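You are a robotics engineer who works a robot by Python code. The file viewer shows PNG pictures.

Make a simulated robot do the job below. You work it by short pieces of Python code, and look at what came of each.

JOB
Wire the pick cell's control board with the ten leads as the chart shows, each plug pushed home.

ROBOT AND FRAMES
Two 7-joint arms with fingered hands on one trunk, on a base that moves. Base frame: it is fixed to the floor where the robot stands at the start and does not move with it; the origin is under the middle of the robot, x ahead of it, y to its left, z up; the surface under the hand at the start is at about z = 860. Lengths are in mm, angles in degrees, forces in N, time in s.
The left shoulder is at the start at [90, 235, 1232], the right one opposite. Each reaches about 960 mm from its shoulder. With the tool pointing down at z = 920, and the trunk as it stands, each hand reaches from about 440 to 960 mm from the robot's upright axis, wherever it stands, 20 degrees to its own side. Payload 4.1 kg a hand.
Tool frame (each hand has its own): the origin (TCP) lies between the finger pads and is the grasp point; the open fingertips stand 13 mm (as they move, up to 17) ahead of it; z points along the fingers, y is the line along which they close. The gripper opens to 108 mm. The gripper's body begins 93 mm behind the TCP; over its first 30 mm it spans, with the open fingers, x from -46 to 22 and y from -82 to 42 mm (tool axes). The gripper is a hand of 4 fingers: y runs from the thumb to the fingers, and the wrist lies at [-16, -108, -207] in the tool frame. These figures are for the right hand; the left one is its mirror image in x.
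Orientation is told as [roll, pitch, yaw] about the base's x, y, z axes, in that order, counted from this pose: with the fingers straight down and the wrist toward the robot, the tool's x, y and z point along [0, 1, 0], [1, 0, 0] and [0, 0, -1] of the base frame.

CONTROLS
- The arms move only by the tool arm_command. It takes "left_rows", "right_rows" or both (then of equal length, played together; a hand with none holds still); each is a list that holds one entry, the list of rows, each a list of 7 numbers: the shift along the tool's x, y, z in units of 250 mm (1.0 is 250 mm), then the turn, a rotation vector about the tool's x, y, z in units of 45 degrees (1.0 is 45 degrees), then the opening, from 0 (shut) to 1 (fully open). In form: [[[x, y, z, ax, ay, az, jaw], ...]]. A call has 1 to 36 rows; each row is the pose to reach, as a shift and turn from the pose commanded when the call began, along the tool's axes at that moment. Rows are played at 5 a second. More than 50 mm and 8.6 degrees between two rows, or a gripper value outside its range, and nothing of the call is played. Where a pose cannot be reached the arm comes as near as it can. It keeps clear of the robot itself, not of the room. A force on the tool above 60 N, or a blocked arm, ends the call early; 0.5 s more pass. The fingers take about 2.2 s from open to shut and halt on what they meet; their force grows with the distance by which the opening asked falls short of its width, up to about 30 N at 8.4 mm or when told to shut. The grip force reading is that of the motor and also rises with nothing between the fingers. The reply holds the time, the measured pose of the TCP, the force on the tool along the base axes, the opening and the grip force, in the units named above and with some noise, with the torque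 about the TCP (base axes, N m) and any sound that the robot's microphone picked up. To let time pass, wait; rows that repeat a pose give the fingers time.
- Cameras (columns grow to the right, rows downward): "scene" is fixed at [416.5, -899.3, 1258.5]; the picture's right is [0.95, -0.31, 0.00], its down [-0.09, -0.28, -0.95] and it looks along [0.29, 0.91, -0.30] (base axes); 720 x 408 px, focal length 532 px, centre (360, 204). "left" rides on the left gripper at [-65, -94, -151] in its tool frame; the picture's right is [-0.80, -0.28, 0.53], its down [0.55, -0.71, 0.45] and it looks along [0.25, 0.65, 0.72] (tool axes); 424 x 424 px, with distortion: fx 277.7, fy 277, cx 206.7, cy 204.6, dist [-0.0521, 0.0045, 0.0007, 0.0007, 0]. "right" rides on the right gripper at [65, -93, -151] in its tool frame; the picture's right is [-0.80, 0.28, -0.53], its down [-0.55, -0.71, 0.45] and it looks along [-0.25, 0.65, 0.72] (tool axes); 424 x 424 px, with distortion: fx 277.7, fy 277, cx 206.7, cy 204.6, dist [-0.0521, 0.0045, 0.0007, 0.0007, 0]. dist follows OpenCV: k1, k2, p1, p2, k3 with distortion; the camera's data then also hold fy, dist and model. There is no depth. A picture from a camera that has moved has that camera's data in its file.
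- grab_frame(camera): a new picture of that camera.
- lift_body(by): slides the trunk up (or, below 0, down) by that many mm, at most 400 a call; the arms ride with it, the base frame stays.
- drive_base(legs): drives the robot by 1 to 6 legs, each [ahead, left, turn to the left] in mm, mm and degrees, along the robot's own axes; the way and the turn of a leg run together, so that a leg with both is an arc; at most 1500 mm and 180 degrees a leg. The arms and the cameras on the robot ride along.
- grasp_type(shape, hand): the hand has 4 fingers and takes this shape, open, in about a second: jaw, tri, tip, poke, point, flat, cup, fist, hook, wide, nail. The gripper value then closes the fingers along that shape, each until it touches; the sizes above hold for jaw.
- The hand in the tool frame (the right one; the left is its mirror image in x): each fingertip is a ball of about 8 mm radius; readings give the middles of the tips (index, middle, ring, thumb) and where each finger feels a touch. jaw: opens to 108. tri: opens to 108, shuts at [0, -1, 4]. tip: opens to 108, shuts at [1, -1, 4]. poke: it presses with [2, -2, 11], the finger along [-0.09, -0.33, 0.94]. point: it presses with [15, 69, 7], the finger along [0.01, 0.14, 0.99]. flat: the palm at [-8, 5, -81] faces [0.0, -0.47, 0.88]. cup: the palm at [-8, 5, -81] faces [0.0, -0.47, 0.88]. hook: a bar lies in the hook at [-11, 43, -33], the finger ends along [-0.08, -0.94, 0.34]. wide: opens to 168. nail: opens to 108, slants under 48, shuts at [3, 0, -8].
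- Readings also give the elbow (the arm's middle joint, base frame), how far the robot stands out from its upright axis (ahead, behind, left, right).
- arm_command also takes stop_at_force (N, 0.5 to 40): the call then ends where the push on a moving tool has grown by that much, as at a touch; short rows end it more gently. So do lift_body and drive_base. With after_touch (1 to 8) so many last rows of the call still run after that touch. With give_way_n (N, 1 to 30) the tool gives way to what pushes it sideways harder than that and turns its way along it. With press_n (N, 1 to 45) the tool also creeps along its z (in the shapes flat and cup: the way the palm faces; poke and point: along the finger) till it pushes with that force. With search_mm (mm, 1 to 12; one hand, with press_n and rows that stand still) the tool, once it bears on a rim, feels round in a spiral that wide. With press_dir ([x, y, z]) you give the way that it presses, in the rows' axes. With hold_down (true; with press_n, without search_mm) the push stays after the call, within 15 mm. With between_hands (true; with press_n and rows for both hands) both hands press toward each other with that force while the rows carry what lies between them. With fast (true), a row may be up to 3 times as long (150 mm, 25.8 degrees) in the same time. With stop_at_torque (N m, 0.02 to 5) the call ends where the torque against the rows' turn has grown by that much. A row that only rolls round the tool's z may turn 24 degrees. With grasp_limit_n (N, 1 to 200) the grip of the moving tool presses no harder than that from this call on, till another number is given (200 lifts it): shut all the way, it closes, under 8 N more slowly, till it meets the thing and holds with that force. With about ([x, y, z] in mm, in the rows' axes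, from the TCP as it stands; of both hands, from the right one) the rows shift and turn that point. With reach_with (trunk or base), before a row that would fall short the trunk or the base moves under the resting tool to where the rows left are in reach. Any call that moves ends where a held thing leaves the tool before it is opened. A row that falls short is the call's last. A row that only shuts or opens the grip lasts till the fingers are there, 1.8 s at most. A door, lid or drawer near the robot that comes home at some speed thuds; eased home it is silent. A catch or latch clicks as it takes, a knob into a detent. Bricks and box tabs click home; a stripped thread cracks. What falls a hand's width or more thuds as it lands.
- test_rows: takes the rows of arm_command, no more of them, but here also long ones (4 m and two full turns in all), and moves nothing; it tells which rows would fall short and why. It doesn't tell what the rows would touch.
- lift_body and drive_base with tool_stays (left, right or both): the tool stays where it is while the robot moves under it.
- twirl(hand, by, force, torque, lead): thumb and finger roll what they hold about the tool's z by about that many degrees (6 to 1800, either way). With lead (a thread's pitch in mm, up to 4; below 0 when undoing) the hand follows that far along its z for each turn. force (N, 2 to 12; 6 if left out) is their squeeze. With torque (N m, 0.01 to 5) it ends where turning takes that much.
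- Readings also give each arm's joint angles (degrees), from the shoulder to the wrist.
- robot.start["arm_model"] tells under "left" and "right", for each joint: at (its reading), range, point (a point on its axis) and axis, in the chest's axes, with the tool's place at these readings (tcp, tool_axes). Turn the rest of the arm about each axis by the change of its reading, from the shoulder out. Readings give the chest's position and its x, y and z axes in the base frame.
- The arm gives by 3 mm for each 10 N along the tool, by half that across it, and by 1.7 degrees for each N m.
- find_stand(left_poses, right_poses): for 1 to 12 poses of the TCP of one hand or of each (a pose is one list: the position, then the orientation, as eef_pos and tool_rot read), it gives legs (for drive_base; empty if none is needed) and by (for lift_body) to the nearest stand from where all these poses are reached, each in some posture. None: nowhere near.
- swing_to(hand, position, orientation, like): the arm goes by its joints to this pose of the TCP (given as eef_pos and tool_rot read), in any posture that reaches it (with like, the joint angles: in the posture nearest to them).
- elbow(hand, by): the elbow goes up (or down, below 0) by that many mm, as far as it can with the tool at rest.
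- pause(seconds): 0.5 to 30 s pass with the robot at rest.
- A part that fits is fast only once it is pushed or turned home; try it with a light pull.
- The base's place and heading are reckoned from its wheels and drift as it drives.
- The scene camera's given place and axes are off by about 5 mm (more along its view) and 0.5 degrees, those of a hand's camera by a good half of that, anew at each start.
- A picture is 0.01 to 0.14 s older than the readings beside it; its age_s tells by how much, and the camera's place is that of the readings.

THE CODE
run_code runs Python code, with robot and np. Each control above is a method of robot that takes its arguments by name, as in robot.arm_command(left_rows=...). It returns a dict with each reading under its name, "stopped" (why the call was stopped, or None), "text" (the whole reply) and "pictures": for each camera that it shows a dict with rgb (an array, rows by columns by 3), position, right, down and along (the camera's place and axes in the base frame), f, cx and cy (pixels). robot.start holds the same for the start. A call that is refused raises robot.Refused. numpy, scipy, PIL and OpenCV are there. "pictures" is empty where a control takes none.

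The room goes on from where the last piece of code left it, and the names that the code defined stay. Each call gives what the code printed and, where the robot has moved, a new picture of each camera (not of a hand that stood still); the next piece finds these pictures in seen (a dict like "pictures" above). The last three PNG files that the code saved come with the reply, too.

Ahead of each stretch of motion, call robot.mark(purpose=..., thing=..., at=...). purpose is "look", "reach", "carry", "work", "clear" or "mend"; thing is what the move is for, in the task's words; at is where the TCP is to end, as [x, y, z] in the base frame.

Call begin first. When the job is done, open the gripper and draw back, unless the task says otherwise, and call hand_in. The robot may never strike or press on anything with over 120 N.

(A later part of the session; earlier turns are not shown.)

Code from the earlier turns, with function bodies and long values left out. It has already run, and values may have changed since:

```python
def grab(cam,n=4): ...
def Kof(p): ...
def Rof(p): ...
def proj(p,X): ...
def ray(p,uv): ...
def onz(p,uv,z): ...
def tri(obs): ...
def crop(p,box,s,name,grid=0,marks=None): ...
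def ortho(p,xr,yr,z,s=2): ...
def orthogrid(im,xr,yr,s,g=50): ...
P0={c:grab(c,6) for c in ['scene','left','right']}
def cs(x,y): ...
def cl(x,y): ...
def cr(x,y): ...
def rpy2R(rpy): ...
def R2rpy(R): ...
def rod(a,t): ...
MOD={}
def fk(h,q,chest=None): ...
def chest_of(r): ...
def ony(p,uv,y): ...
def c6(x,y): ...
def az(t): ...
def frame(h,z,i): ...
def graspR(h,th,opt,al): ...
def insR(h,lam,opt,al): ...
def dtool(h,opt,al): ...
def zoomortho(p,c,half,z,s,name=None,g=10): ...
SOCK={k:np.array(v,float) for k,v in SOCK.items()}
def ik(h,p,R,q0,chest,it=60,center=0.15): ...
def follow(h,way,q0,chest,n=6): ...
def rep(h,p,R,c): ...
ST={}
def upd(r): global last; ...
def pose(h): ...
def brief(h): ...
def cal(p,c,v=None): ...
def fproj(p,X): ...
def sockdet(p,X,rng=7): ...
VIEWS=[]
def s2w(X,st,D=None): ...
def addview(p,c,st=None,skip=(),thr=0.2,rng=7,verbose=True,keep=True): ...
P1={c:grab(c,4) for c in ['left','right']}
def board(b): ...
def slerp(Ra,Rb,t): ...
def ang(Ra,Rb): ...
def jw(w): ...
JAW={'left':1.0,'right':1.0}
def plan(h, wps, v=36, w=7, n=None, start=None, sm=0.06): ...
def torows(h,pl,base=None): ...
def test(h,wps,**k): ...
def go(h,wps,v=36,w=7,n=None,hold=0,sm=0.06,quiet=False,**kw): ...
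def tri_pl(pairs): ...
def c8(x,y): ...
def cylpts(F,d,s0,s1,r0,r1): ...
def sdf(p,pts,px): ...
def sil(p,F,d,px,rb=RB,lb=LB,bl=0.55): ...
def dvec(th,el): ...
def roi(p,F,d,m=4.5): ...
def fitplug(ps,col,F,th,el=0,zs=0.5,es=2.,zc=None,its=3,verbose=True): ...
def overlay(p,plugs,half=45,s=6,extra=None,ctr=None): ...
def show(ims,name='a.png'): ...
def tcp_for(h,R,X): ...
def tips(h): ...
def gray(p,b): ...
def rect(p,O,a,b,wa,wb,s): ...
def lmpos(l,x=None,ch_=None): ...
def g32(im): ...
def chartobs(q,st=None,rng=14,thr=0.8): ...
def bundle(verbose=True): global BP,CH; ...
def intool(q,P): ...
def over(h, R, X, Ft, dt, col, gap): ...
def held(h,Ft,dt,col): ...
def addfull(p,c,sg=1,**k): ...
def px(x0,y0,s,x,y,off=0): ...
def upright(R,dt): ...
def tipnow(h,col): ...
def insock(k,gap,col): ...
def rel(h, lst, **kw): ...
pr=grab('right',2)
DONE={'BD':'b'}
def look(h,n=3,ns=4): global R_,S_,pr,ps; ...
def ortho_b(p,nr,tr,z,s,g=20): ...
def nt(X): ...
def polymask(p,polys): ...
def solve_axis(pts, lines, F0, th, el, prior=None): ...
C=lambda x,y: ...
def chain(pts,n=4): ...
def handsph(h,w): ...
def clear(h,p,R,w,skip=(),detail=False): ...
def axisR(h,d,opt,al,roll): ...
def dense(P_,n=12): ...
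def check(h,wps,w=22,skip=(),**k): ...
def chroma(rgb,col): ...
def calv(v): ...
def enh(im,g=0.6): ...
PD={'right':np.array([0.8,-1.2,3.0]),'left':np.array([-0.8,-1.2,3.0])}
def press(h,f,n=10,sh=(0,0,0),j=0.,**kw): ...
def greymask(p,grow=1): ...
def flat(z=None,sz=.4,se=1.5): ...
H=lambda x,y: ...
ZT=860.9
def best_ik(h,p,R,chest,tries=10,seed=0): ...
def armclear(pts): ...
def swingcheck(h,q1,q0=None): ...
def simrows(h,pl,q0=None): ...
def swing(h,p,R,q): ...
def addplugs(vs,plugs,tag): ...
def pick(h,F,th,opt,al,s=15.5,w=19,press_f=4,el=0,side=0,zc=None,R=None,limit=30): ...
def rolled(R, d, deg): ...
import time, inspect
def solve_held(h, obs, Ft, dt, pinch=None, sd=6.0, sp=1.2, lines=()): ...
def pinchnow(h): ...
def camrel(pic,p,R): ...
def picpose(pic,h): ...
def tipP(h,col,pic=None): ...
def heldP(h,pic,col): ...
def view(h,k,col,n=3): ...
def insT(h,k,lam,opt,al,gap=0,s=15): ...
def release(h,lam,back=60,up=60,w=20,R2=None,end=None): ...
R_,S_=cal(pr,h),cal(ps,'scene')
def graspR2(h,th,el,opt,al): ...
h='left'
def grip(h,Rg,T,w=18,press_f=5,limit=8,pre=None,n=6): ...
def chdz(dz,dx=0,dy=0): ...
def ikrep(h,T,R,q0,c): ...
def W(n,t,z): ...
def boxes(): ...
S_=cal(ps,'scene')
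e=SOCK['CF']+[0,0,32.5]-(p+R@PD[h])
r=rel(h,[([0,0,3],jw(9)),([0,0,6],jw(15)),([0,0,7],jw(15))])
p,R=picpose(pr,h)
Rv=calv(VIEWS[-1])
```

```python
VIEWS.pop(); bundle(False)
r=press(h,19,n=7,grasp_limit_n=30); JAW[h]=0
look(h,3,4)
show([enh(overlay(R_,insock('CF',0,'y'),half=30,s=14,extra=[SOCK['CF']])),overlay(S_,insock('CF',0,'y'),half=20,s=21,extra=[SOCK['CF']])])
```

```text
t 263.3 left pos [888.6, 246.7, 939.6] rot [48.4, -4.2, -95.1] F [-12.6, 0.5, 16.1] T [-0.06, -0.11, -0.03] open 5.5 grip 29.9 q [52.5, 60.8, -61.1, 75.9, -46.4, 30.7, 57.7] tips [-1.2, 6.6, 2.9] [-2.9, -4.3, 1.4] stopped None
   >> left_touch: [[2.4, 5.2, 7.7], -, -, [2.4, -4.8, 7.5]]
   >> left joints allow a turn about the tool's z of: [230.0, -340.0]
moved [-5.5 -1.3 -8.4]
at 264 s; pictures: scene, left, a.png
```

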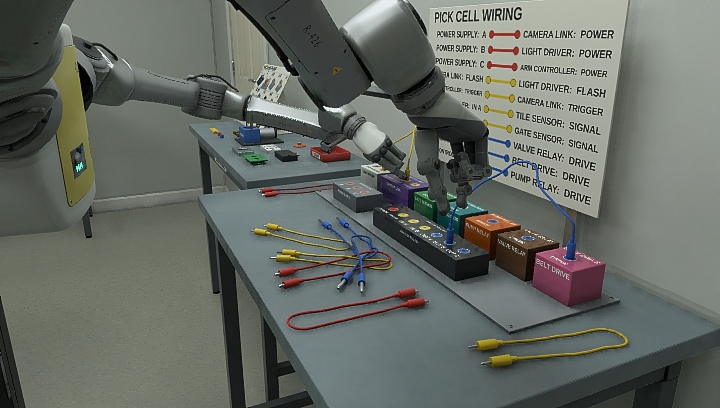

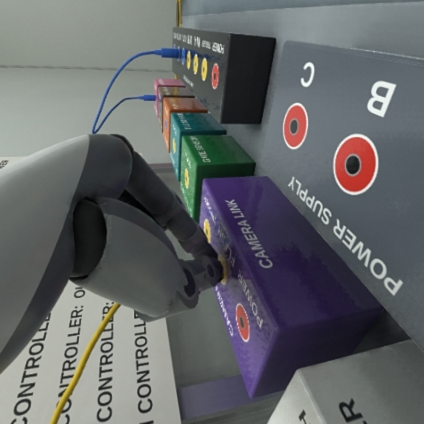

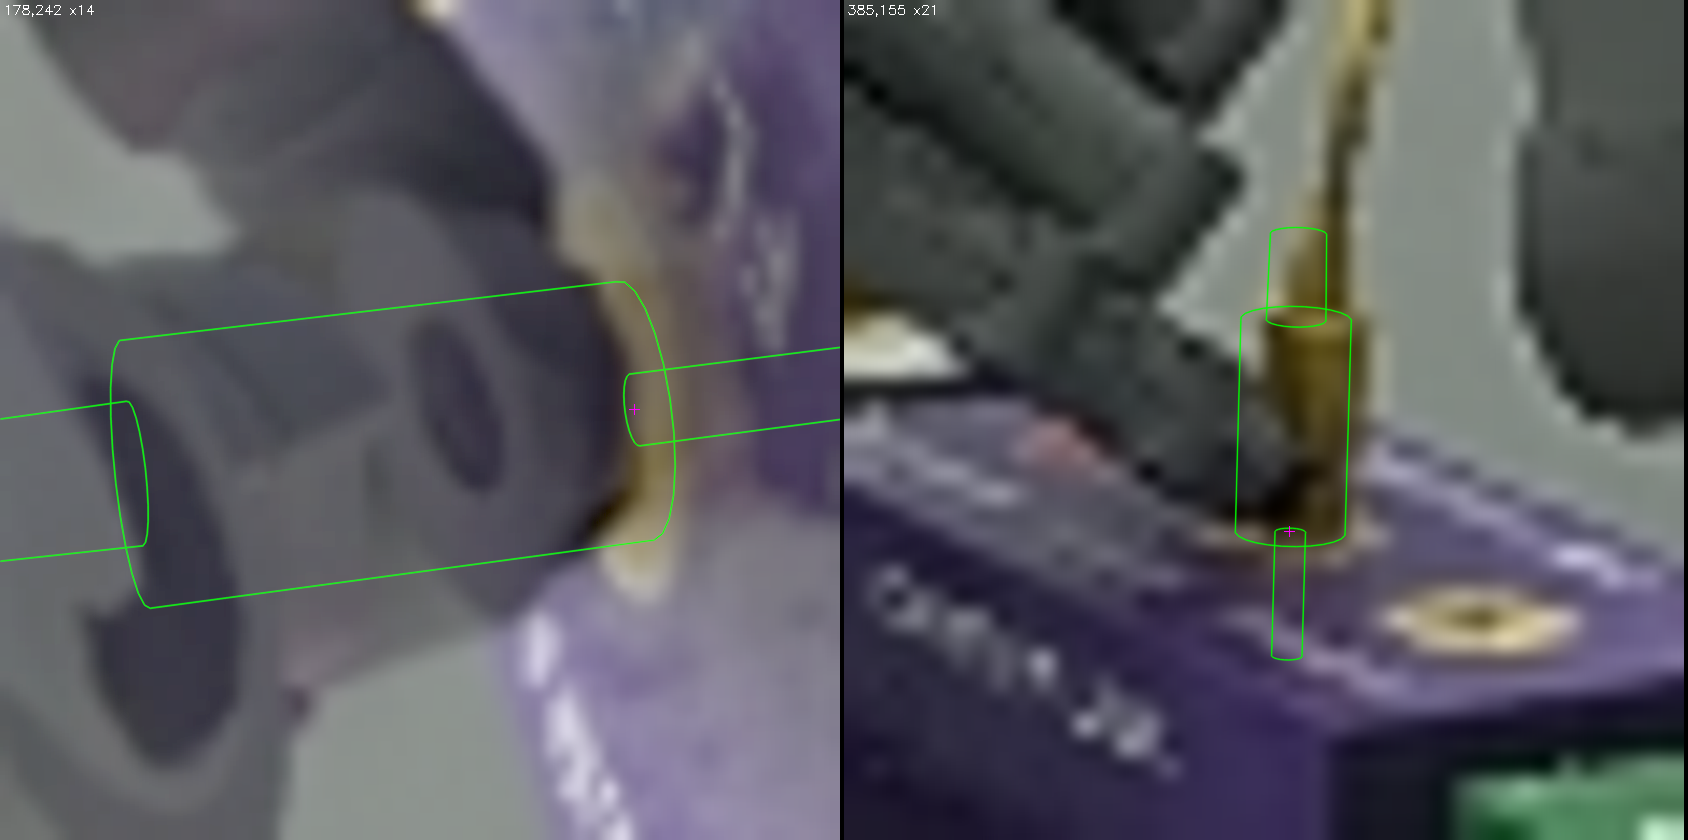

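```python
HEARD=[]
def hear(r):
    for l in r['text'].split('\n'):
        if 'heard' in l: HEARD.append((r.get('t'),l)); print('   !!',l)
def upd(r):
    global last
    last=r; hear(r); ST.update({k:v for k,v in r.items() if k not in('pictures','text')}); return r
def grab(cam,n=4):
    acc=[];ps=[]
    for i in range(n):
        r=robot.grab_frame(camera=cam); hear(r); p=r['pictures'][cam]; acc.append(p['rgb'].astype(float)); ps.append(p)
    q=dict(ps[-1]); q['rgb']=np.clip(np.mean(acc,0)+0.5,0,255).astype(np.uint8)
    for k in ['position','right','down','along']: q[k]=np.mean([p[k] for p in ps],0)
    return q
robot.mark(purpose='clear',thing='yellow plug in CAMERA LINK: FLASH',at=[868,250,975])
r=rel(h,[([-6,0,6],jw(8)),([-11,0,13],jw(16)),([-19,2,26],jw(20)),([-27,3,38],jw(20)),([-27,3,38],jw(20))]); brief(h)
print(robot.grab_frame(camera='left')['text'])
look(h,4,6); addfull(pr,h,skip=list(DONE)+['CF'])
show([enh(overlay(R_,insock('CF',0,'y'),half=30,s=14,extra=[SOCK['CF']])),enh(crop(S_,(372,140,422,190),17,'c.png'))])
```

```text
t 264.9 left pos [868.5, 250.9, 968.0] rot [47.8, -3.9, -94.9] F [-0.1, -0.9, 0.0] T [-0.02, 0.01, -0.03] open 18.8 grip 0.0 q [53.9, 66.5, -62.2, 83.2, -47.9, 29.3, 63.3] tips [0.0, 17.5, 3.3] [1.1, -18.8, 2.6] stopped None
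   >> left joints allow a turn about the tool's z of: [230.0, -340.0]
taken
left PB(0.6,-1.6|0.03) PC(0.6,-1.7|0.03) AP(0.9,-2.3|0.15) AT(0.9,-2.5|0.08) AIA(1.0,-3.1|0.10) AIB(1.4,-3.3|0.14) CP(0.5,-1.6|0.12) CT(0.8,-1.8|0.08) GS(0.7,-1.9|0.13)
chart pts 1
at 265 s; pictures: scene, left, c.png, a.png
```

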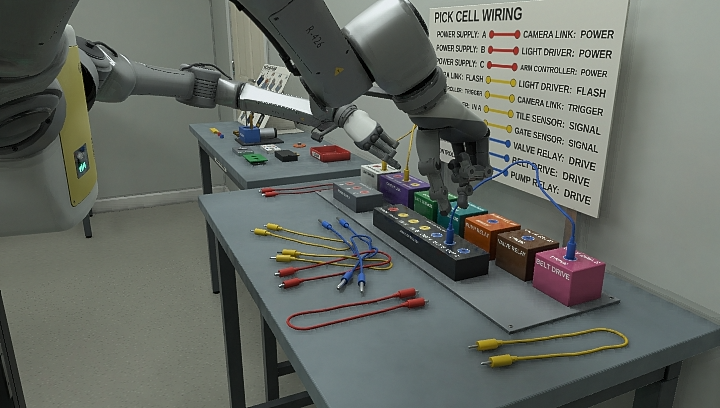

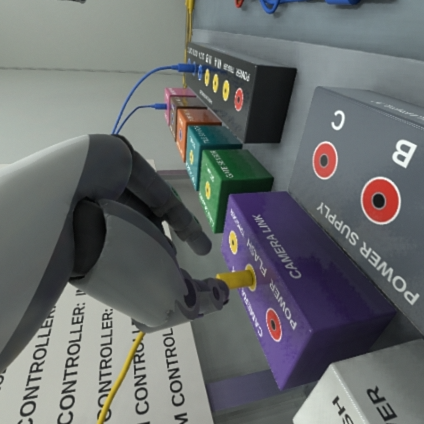

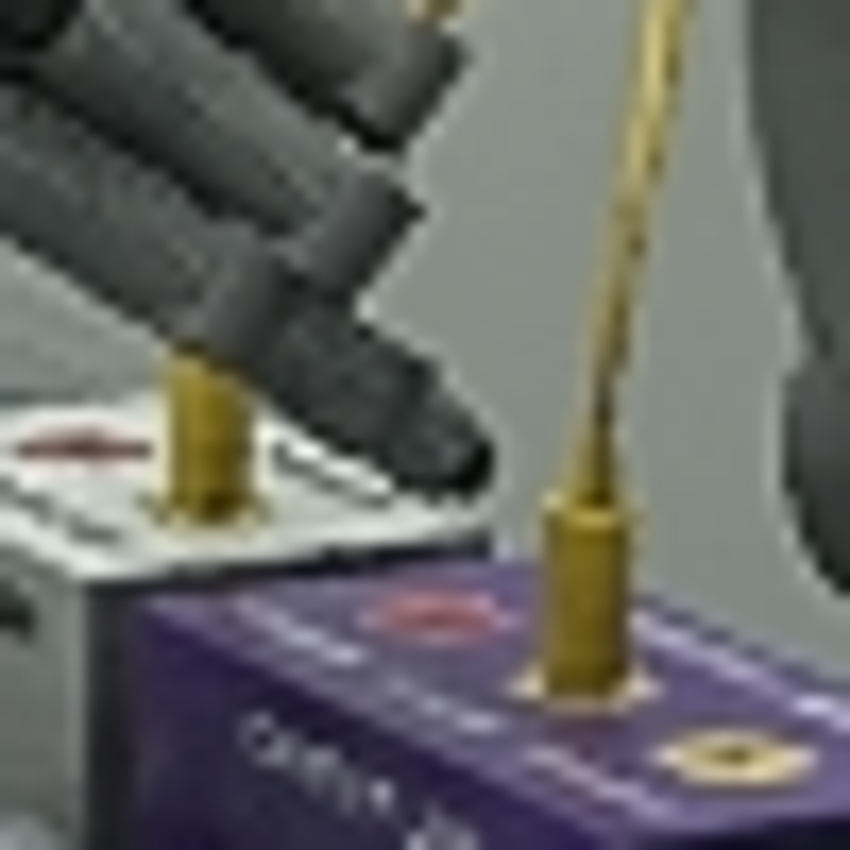

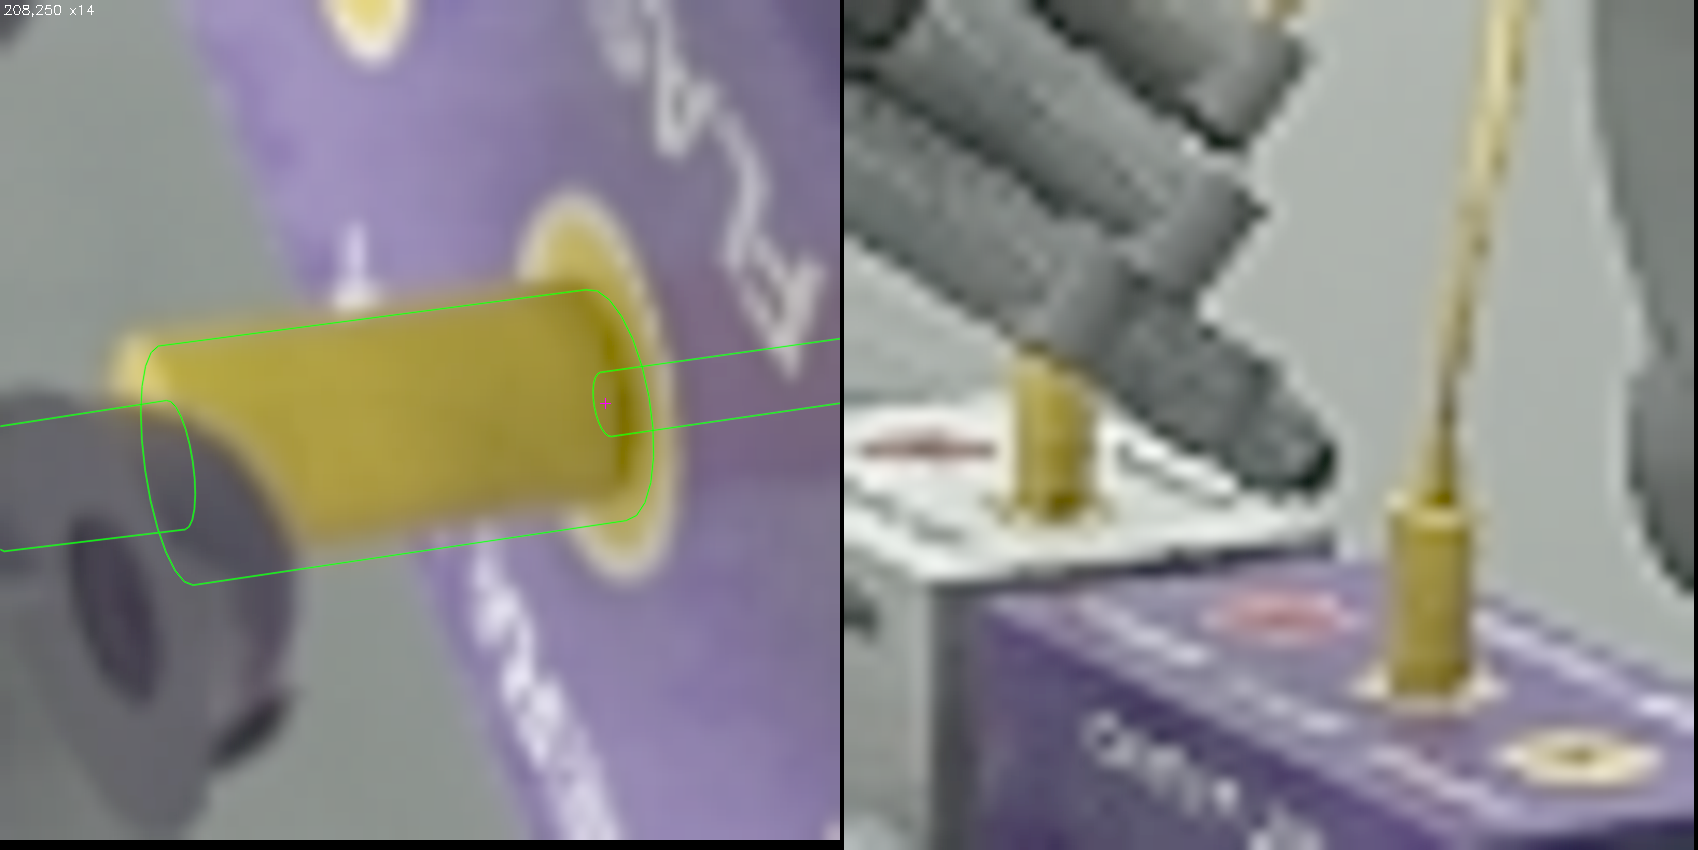

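```python
VIEWS.pop()
p,R=picpose(pr,h); e=SOCK['CF']+[2.5,0,34.5]-(p+R@PD[h]); print(e)
robot.mark(purpose='work',thing='yellow plug into CAMERA LINK: FLASH',at=[float(a) for a in p+e-[0,0,4]])
rel(h,[(e*.3,jw(18)),(e*.7,jw(16)),(e*.95,jw(14)),(e,jw(14)),(e,jw(14))]); print(pose(h)[0])
look(h,2,3); p,R=picpose(pr,h); print(p, SOCK['CF']+[0,0,33]-(p+R@PD[h]))
show([enh(overlay(R_,insock('CF',1.5,'y'),half=30,s=14,extra=[SOCK['CF']])),overlay(S_,insock('CF',0,'y'),half=20,s=21,extra=[SOCK['CF']])])
```

```text
[30.1 -2.1 -4.5]
[897.9 248.4 962.9]
[899.2 247.6 964.8] [-3.4 -2.3 -2.5]
at 266 s; pictures: scene, left, a.png
```

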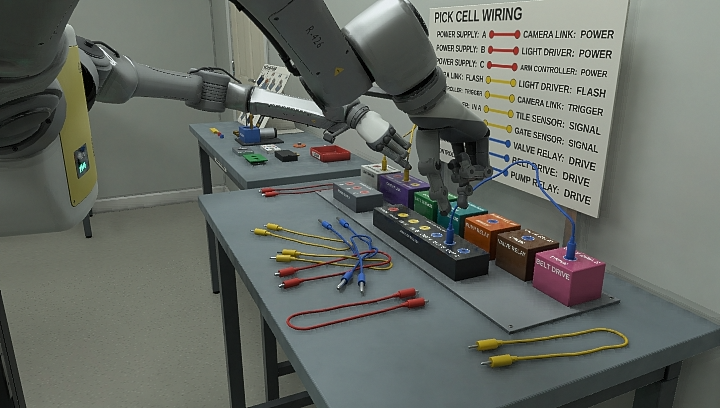

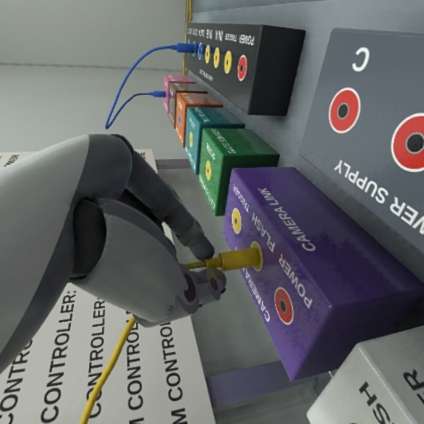

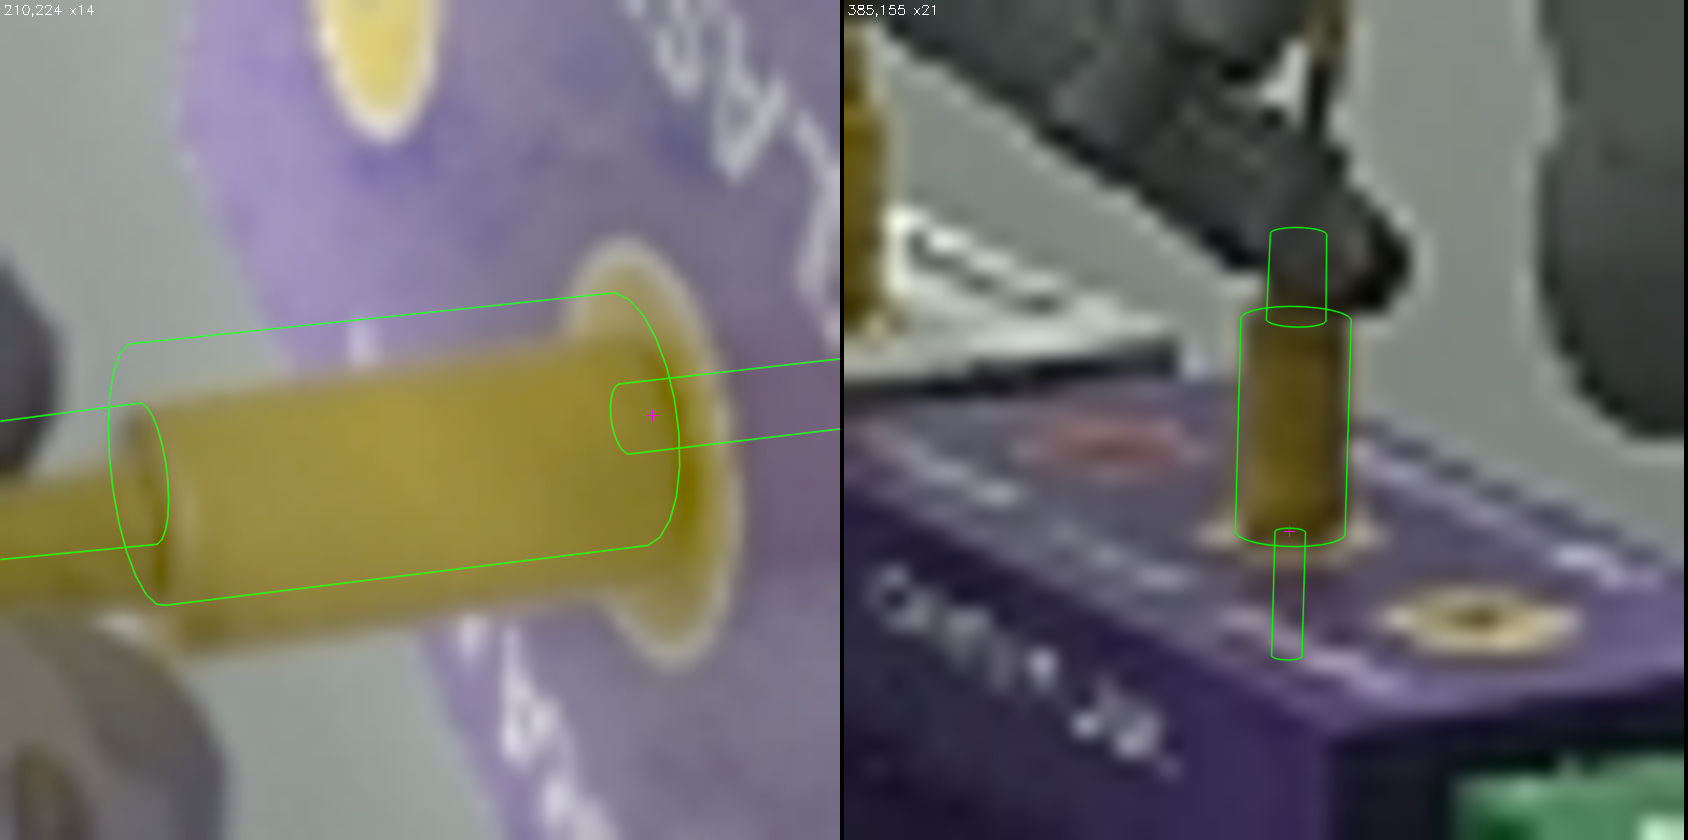

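```python
r=press(h,21,n=7,grasp_limit_n=30,sh=(0.5,0,0)); JAW[h]=0
look(h,3,4)
show([enh(overlay(R_,insock('CF',0,'y'),half=30,s=14,extra=[SOCK['CF']])),overlay(S_,insock('CF',0,'y'),half=20,s=21,extra=[SOCK['CF']])])
```

```text
t 269.3 left pos [904.0, 249.8, 959.0] rot [48.7, -3.9, -94.6] F [12.7, 2.9, 20.4] T [0.08, 0.4, -0.02] open 0.3 grip 29.9 q [55.0, 61.2, -61.5, 74.7, -46.3, 31.7, 59.0] tips [-2.2, 4.3, 4.0] [-2.1, -0.5, 0.4] stopped None
   >> left_touch: [[-4.7, 5.9, -5.5], -, -, [-7.5, 0.1, 0.7]]
   >> left joints allow a turn about the tool's z of: [230.0, -330.0]
moved [ 6.1  1.4 -3.9]
at 270 s; pictures: scene, left, a.png
```

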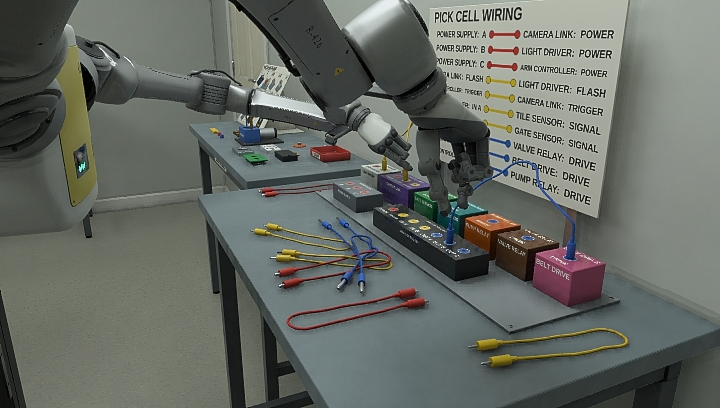

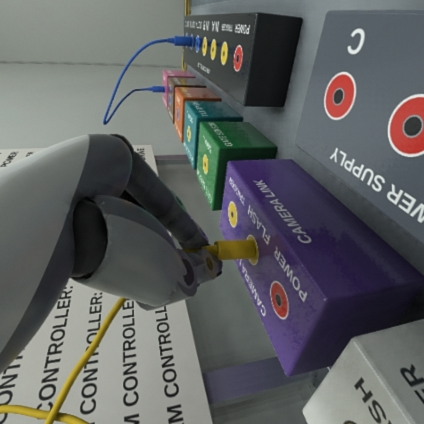

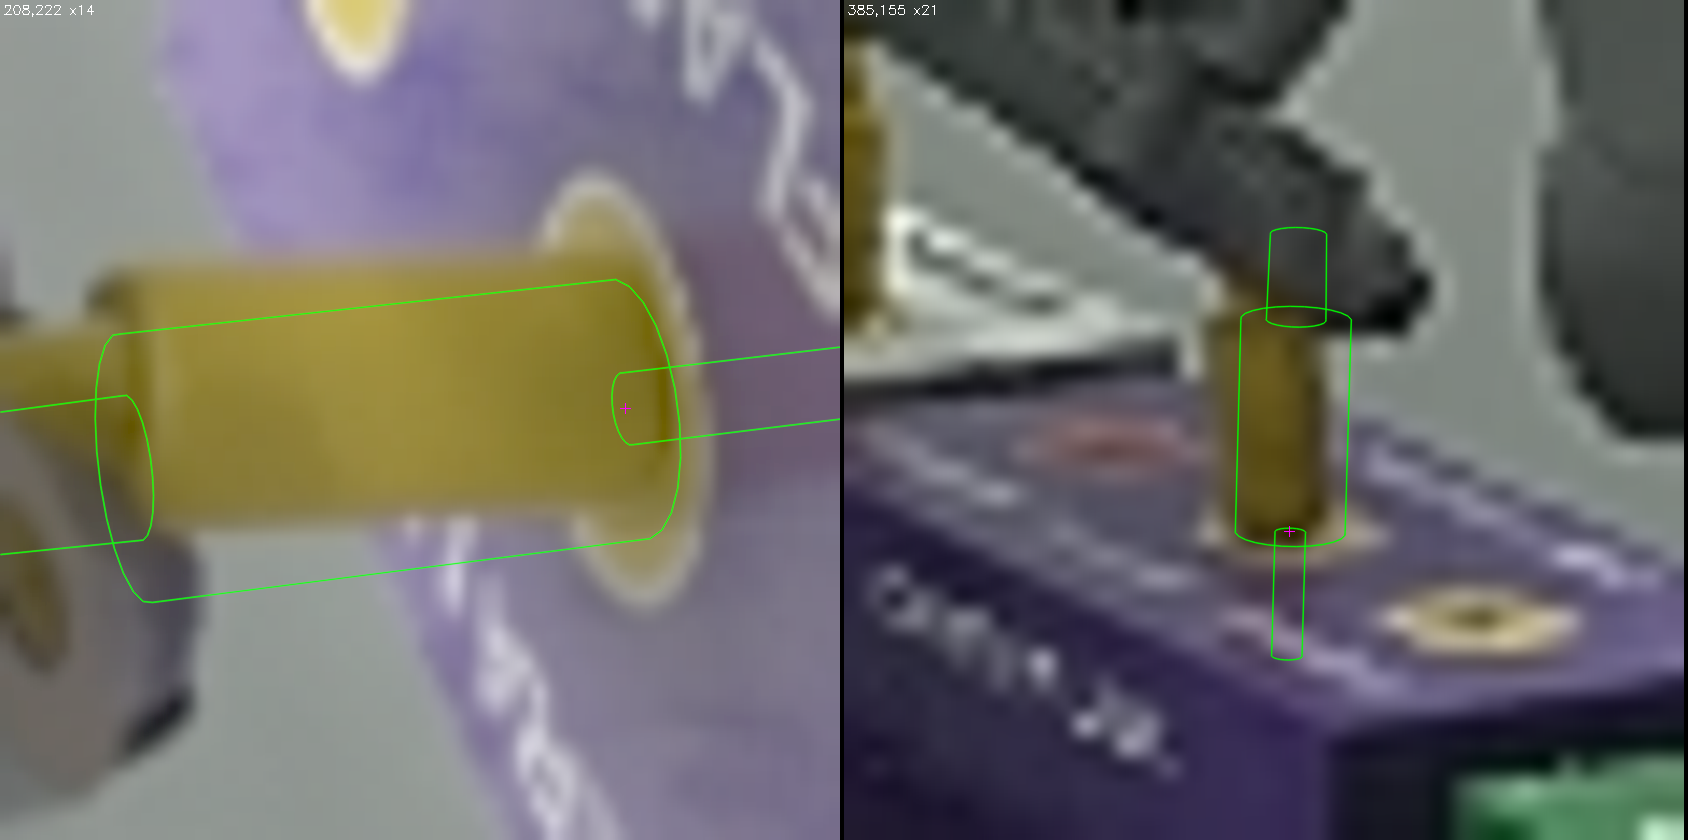

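```python
r=rel(h,[([-3,0,6],jw(9)),([-6,0,11],jw(16)),([-8,0,13],jw(16)),([-8,0,13],jw(16))]); brief(h)
look(h,4,6)
print([(i,v['cam'],list(v['obs'])[:6]) for i,v in enumerate(VIEWS)][-6:])
v=[v for v in VIEWS if v['cam']=='left' and 'LP' in v['obs'] and 'CF' in v['obs']][-1]
show([enh(overlay(R_,insock('CF',0,'y'),half=30,s=14,extra=[SOCK['CF']])),enh(overlay(calv(v),insock('LF',0,'y'),half=21,s=20,extra=[SOCK['LF']]))])
show([overlay(S_,insock('CF',0,'y'),half=14,s=30,extra=[SOCK['CF']]),overlay(S_,insock('LF',0,'y'),half=14,s=30,extra=[SOCK['LF']])],'b.png')
```

```text
t 271.2 left pos [891.1, 247.9, 961.8] rot [48.0, -4.0, -95.0] F [-0.6, -1.2, -0.7] T [0.01, 0.01, -0.03] open 16.7 grip 0.0 q [54.9, 63.1, -62.1, 77.7, -47.0, 31.2, 61.0] tips [-0.2, 16.0, 3.6] [0.1, -16.9, 2.8] stopped None
   >> left joints allow a turn about the tool's z of: [240.0, -340.0]
[(16, 'left', ['y1_0', 'y1_1']), (17, 'left', ['CP']), (18, 'left', ['CP']), (19, 'left', ['PA', 'LP', 'CP', 'CF']), (20, 'left', ['AP', 'AT', 'AIA', 'AIB', 'AOA', 'TS']), (21, 'left', ['PC', 'AP', 'AT', 'AIA', 'AIB', 'CP'])]
at 271 s; pictures: scene, left, a.png, b.png
```

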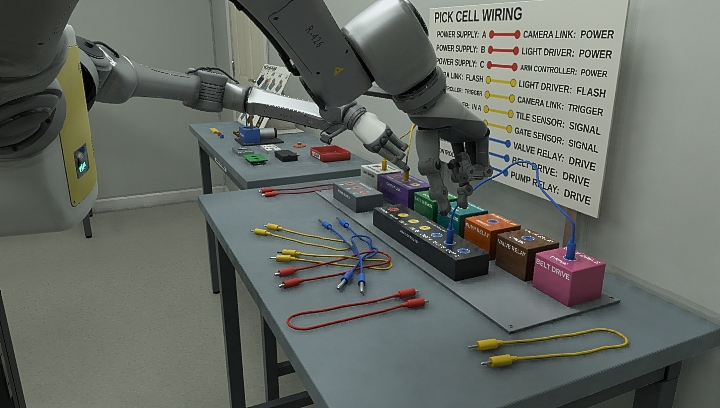

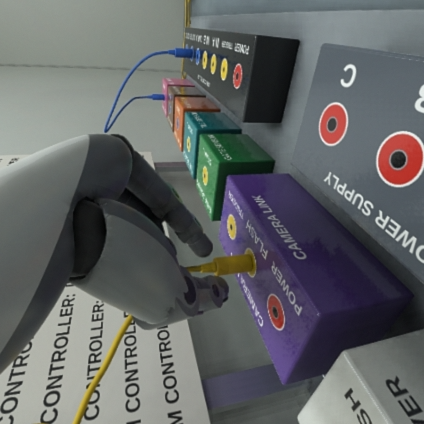

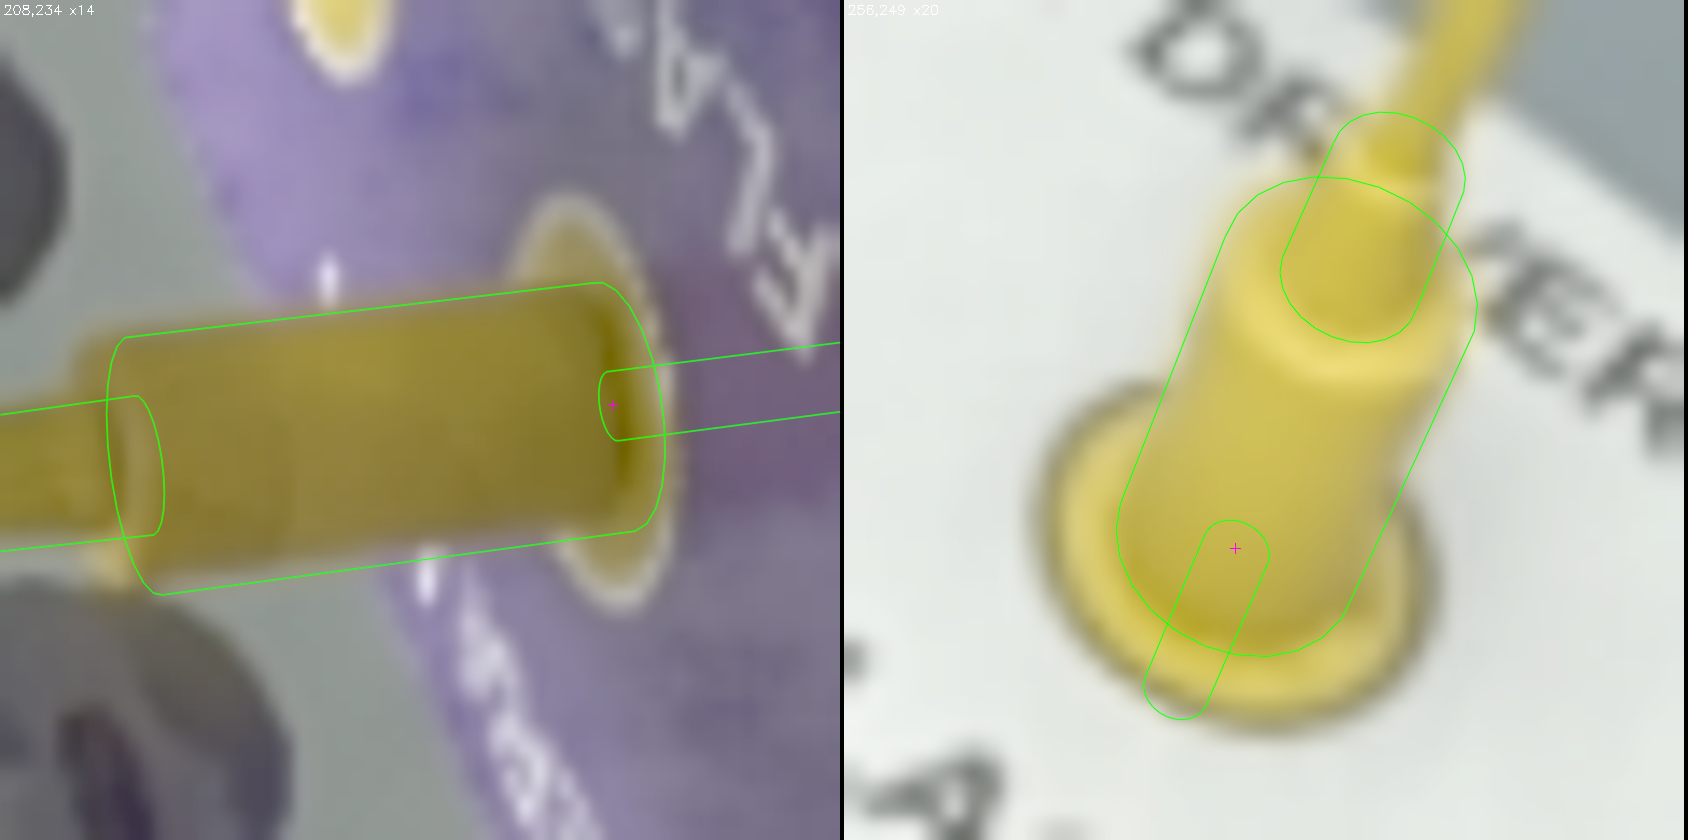

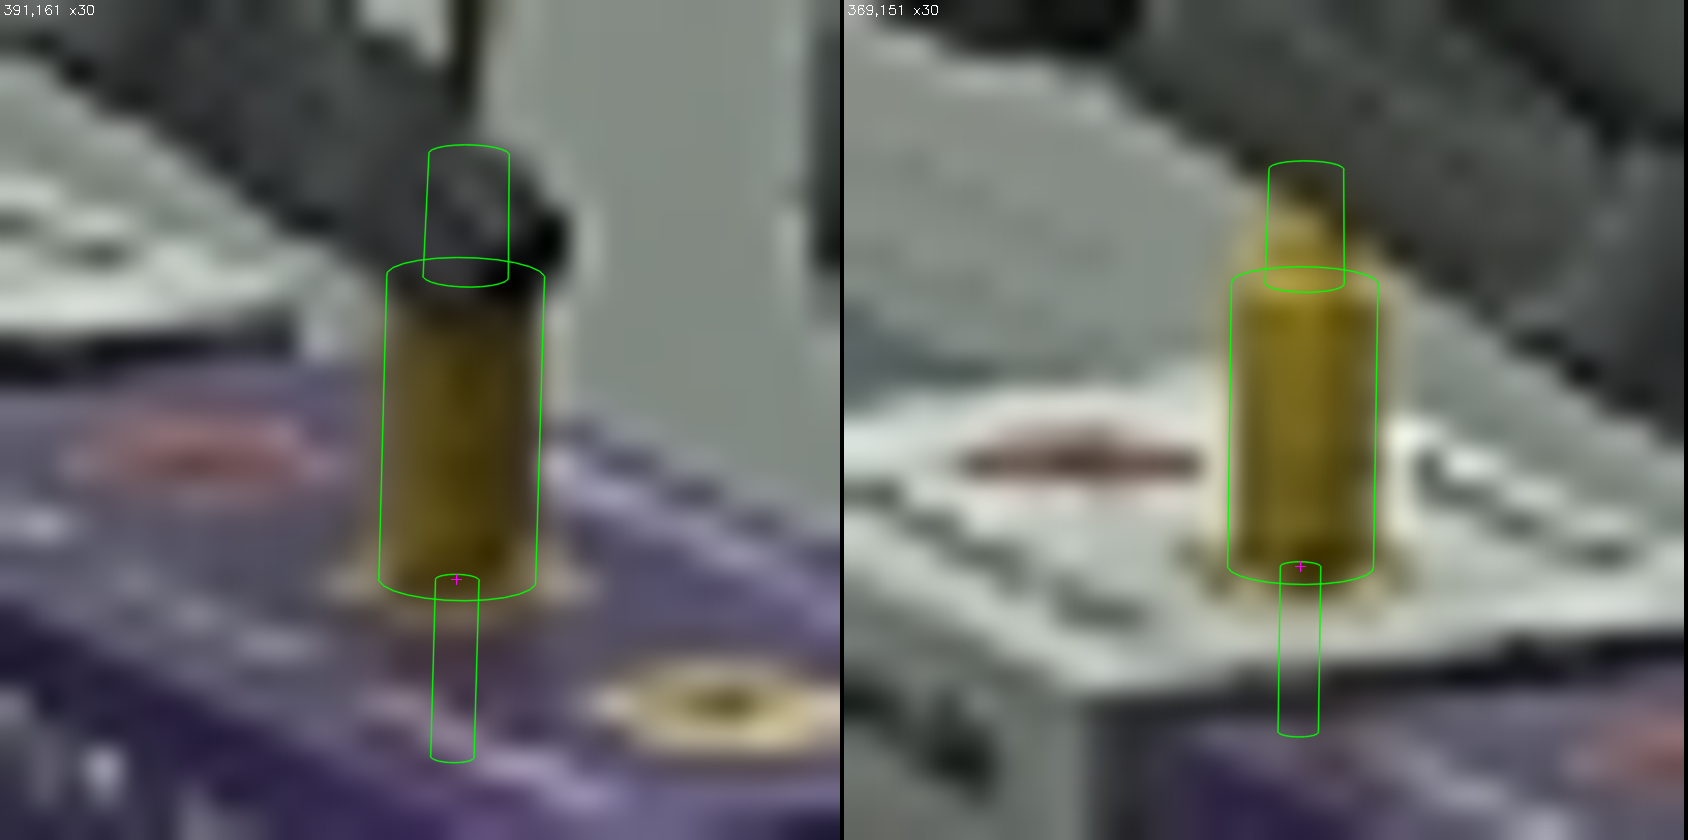

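```python
DONE['CF']='y'
def ik_all(h,p,R,chest,minz=1000):
    m=MOD[h]; out=[]
    for q0 in [[70,50,-60,100,60,-80,70],[90,30,-110,80,90,-100,110],[30,50,-30,100,0,-60,0],[30,50,-30,90,110,-80,-130],[60,40,-60,90,-60,50,0],[60,40,-60,90,0,50,90],[75,45,-100,60,-65,100,-35],[100,60,-120,80,-60,90,-30],[90,60,-110,90,-140,70,-30]]:
        q,e,er,pts=ik(h,p,R,q0,chest,it=40)
        if e+3*er<3 and pts[3][2]>minz: out.append((round(np.minimum(q-m['rg'][:,0],m['rg'][:,1]-q).min()),q.round().astype(int).tolist(),pts[3].round()))
    return sorted(out,key=lambda x:-x[0])
PL={'R1a':((592,467),184),'R1b':((595,428),184),'Y2a':((567,178),137),'Y2b':((537,154),137),'B1a':((717,154),97),'B1b':((677,155),97),'Y3a':((582,29),155),'R2a':((559,-48),190),'R2b':((559,-95),190),'B2a':((670,-119),255),'R3a':((719,-191),7),'Y4a':((769,-359),177),'Y4b':((767,-397),177)}
t0=time.time()
for n,(c,th) in PL.items():
    for hh in ('left','right'):
        if hh=='right' and c[1]>300: continue
        if hh=='left' and c[1]<-300: continue
        for al in (38,50):
            R=graspR(hh,th,'B',al); T=tcp_for(hh,R,np.r_[c,870.]); s=''
            for dz in (0,120,240):
                o=ik_all(hh,T,R,chdz(dz)); s+=' | %s'%('m%d %s'%o[0][:2] if o else '-')
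            print(n,hh,al,clear(hh,T,R,17,skip=('table',),detail=True)[:2],s)
print(time.time()-t0)
```

```text
R1a left 38 (11.8, 'psu')  | m12 [88, 55, -129, 69, -78, 103, -85] | m16 [76, 45, -131, 54, -75, 95, -88] | m17 [55, 32, -105, 22, -98, 98, -98]
R1a left 50 (30.3, 'psu')  | m15 [88, 63, -120, 79, -86, 100, -73] | m23 [75, 54, -119, 67, -87, 92, -73] | m26 [63, 41, -121, 45, -85, 84, -79]
R1b left 38 (-13.7, 'psu')  | m11 [89, 53, -128, 70, -76, 104, -81] | m18 [76, 43, -128, 55, -75, 97, -84] | m15 [56, 30, -105, 25, -97, 100, -94]
R1b left 50 (18.9, 'psu')  | m14 [88, 60, -120, 81, -83, 101, -69] | m22 [76, 51, -118, 68, -86, 93, -70] | m27 [64, 39, -120, 47, -84, 86, -75]
Y2a left 38 (104.5, 'board')  | m20 [105, 19, -124, 114, 106, -95, 131] | m17 [88, 15, -124, 101, 94, -98, 132] | m16 [69, 7, -120, 56, -103, 99, -77]
Y2a left 50 (117.7, 'board')  | m21 [104, 27, -120, 123, 97, -93, 141] | m22 [88, 19, -121, 88, -95, 93, -59] | m23 [72, 13, -120, 70, -106, 92, -64]
Y2a right 38 (6.6, 'ctrl')  | m9 [82, 0, -102, 37, -31, 106, -18] | - | -
Y2a right 50 (34.4, 'ctrl')  | m14 [87, 0, -104, 43, -35, 101, -9] | m8 [73, -14, -108, 13, -43, 107, -23] | -
Y2b left 38 (134.5, 'board')  | m22 [107, 15, -122, 116, 110, -93, 134] | m18 [89, 11, -124, 104, 98, -97, 137] | m15 [69, 5, -121, 59, -100, 100, -73]
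Y2b left 50 (147.1, 'board')  | m21 [103, 22, -120, 102, -83, 94, -55] | m22 [88, 16, -122, 90, -92, 93, -54] | m22 [72, 10, -120, 72, -104, 93, -59]
Y2b right 38 (36.6, 'ctrl')  | m17 [82, 7, -102, 54, -32, 98, -14] | m13 [70, -4, -105, 31, -39, 102, -25] | -
Y2b right 50 (55.3, 'ctrl')  | m21 [86, 7, -102, 58, -37, 94, -4] | m19 [74, -2, -104, 40, -46, 96, -13] | -
B1a left 38 (2.9, 'ctrl')  | m25 [103, 17, -122, 87, -111, 90, -98] | m24 [89, 11, -123, 74, -120, 89, -97] | m25 [73, 3, -122, 53, -129, 85, -101]
B1a left 50 (2.9, 'ctrl')  | m30 [103, 26, -117, 94, -115, 85, -92] | m28 [89, 19, -119, 82, -123, 83, -90] | m27 [75, 11, -120, 64, -131, 78, -91]
B1a right 38 (-13.3, 'ctrl')  | m27 [79, 10, -106, 34, -12, 88, -6] | - | -
B1a right 50 (6.0, 'board')  | m23 [80, 7, -98, 29, -27, 92, 6] | - | -
B1b left 38 (32.1, 'board')  | m24 [105, 16, -123, 94, -108, 91, -91] | m23 [90, 10, -124, 81, -118, 91, -90] | m23 [74, 4, -124, 61, -128, 88, -94]
B1b left 50 (36.5, 'board')  | m28 [104, 25, -118, 101, -113, 87, -85] | m27 [90, 18, -120, 90, -123, 86, -83] | m25 [76, 11, -122, 72, -131, 82, -85]
B1b right 38 (-13.3, 'ctrl')  | m38 [81, 17, -106, 52, -13, 77, -4] | m24 [68, 4, -108, 26, -16, 85, -13] | -
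B1b right 50 (19.2, 'ctrl')  | m33 [80, 14, -94, 48, -31, 82, 13] | m26 [73, 3, -112, 28, -19, 83, -2] | -
Y3a left 38 (88.8, 'board')  | m9 [103, 3, -116, 81, 126, -106, 129] | m7 [85, -3, -116, 67, 112, -108, 128] | m4 [60, -19, -115, 22, 86, -110, 108]
Y3a left 50 (112.5, 'ctrl')  | m19 [106, 8, -114, 93, 121, -96, 141] | m17 [89, 3, -115, 82, 108, -98, 142] | m13 [67, -7, -111, 31, -98, 102, -71]
Y3a right 38 (-2.4, 'ctrl')  | m9 [92, 12, -102, 67, 147, -106, 161] | m6 [77, 3, -98, 50, 131, -109, 156] | -
Y3a right 50 (27.6, 'ctrl')  | m11 [89, 15, -109, 60, -45, 104, -26] | m11 [77, 7, -110, 43, -54, 104, -33] | m7 [62, -10, -89, 28, 100, -108, 152]
R2a left 38 (50.2, 'ctrl')  | m6 [95, 4, -105, 66, 143, -109, 153] | m3 [78, -4, -102, 48, 126, -112, 148] | -
R2a left 50 (71.3, 'ctrl')  | m11 [102, 6, -108, 77, 142, -98, 161] | m12 [85, 0, -106, 65, 127, -100, 160] | m5 [61, -16, -90, 27, 90, -110, 144]
R2a right 38 (56.5, 'board')  | m12 [101, 10, -114, 85, 134, -103, 140] | m10 [84, 4, -114, 72, 121, -105, 139] | m4 [63, -6, -107, 41, 97, -111, 127]
R2a right 50 (78.5, 'ctrl')  | m22 [106, 13, -115, 96, 130, -93, 150] | m21 [89, 8, -115, 85, 117, -94, 151] | m19 [72, -2, -126, 38, -71, 96, -60]
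R2b left 38 (55.2, 'board')  | - | - | -
R2b left 50 (77.0, 'ctrl')  | m10 [100, 0, -104, 67, 141, -103, 162] | m10 [83, -8, -103, 52, 125, -105, 159] | -
R2b right 38 (61.5, 'board')  | m14 [101, 16, -116, 92, 132, -101, 139] | m13 [85, 11, -116, 79, 119, -102, 139] | m8 [65, 2, -110, 55, 100, -107, 131]
R2b right 50 (84.2, 'ctrl')  | m22 [105, 19, -116, 102, 126, -92, 150] | m20 [88, 15, -115, 92, 113, -93, 152] | m22 [72, 5, -125, 47, -74, 93, -58]
B2a left 38 (-13.7, 'ctrl')  | m29 [80, 17, -104, 49, -18, 86, -8] | m17 [68, 2, -111, 19, -17, 96, -19] | -
B2a left 50 (18.9, 'ctrl')  | m26 [80, 15, -96, 48, -33, 89, 6] | m25 [73, 4, -112, 27, -23, 90, -8] | -
B2a right 38 (59.4, 'board')  | m21 [105, 12, -122, 85, -100, 94, -91] | m21 [89, 6, -123, 72, -110, 94, -91] | m22 [72, -1, -121, 50, -123, 91, -97]
B2a right 50 (64.3, 'board')  | m26 [105, 19, -118, 93, -104, 89, -83] | m27 [90, 13, -119, 82, -114, 88, -82] | m27 [75, 6, -120, 64, -124, 85, -85]
R3a left 38 (69.4, 'board')  | m38 [78, 15, -102, 100, 2, -61, 39] | m33 [62, 10, -102, 84, -12, -52, 38] | m25 [47, 2, -98, 58, -30, -37, 43]
R3a left 50 (69.3, 'board')  | m41 [80, 18, -99, 101, 15, -53, 39] | m35 [66, 12, -101, 86, 3, -46, 38] | m27 [52, 4, -100, 63, -11, -33, 39]
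R3a right 38 (69.8, 'board')  | m36 [66, 74, -96, 108, -94, -5, 109] | m47 [28, 59, -66, 97, -50, 3, 40] | m66 [16, 43, -54, 78, -42, 13, 14]
R3a right 50 (69.6, 'board')  | m38 [60, 73, -86, 106, -67, 12, 87] | m50 [40, 62, -73, 94, -66, 13, 72] | m66 [28, 48, -68, 78, -48, 14, 39]
Y4a right 38 (-23.5, 'B')  | - | - | -
Y4a right 50 (1.2, 'B')  | m5 [84, 34, -110, 53, 100, -110, 110] | - | -
Y4b right 38 (-12.7, 'B')  | - | - | -
Y4b right 50 (5.4, 'B')  | m6 [83, 37, -110, 53, 97, -109, 107] | - | -
27.085594654083252
at 271 s; pictures: none, as the robot has not moved
```

```python
L0=cal(P0['left'],'left'); L1=cal(P1['left'],'left'); V20=calv(VIEWS[20]); V19=calv(VIEWS[19])
Fa,ta,ea=fitplug([V20,S_],'r',np.array([578,466,867.2]),184,zs=.3,es=1); Fb,tb,eb=fitplug([V20,S_],'r',np.array([581,427,867.2]),184,zs=.3,es=1)
show([overlay(V20,[(Fb,az(tb),'r'),(Fa,az(ta),'r')],half=60,s=7),overlay(S_,[(Fb,az(tb),'r'),(Fa,az(ta),'r')],half=20,s=21)])
Rg=rolled(graspR(h,tb,'B',48),az(tb),3); G=Fb-16*az(tb); G[2]=ZT+9; T=tcp_for(h,Rg,G); print(clear(h,T,Rg,18,skip=('table',),detail=True))
Tp=T+[0,0,55]; o=ik_all(h,Tp,Rg,chest_of(ST)); print(o[:4])
p,R=pose(h); wps=[(p+[-22,2,16],R,jw(18)),(np.array([780,300,1060.]),R,jw(18))]
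check(h,wps,skip=('plugCF',)); q1=simrows(h,plan(h,wps)); swingcheck(h,np.array(o[0][1],float),q1)
```

```text
plug F [579.  460.3 866.6] th 187.7 el -0.0 dr [-0.3  0.1] rms 0.14
plug F [583.6 423.9 869.8] th 186.4 el -0.9 dr [-0.  2.] rms 0.15
(8.6, 'psu', [-65.0, -93.0, -151.0])
[(10, [97, 61, -121, 103, 108, -105, 133], array([ 511.,  461., 1303.])), (9, [96, 61, -120, 103, 108, -106, 133], array([ 510.,  464., 1300.])), (9, [95, 60, -125, 80, -79, 106, -70], array([ 516.,  458., 1292.])), (7, [93, 61, -120, 80, -81, 108, -70], array([ 513.,  466., 1282.]))]
min clear (26.9, 'C', [-1.0, -17.0, 2.0])
7 rows: every row is in reach
left fingertips at the last pose, as now bent (base frame): [[780.0, 284.0, 1056.0], [749.0, 310.0, 1100.0], [754.0, 314.0, 1118.0], [783.0, 317.0, 1056.0]]
sim: q [51, 84, -57, 99, -44, 31, 68] worst 0 minmarg 45 arm 87 maxstep 5 elbow [ 356.  593. 1206.]
swing: clear (-19.3, 'L', [-2.0, 18.0, -2.0]) arm 66 dev 157 max dq 152.0
at 271 s; pictures: scene, a.png
```

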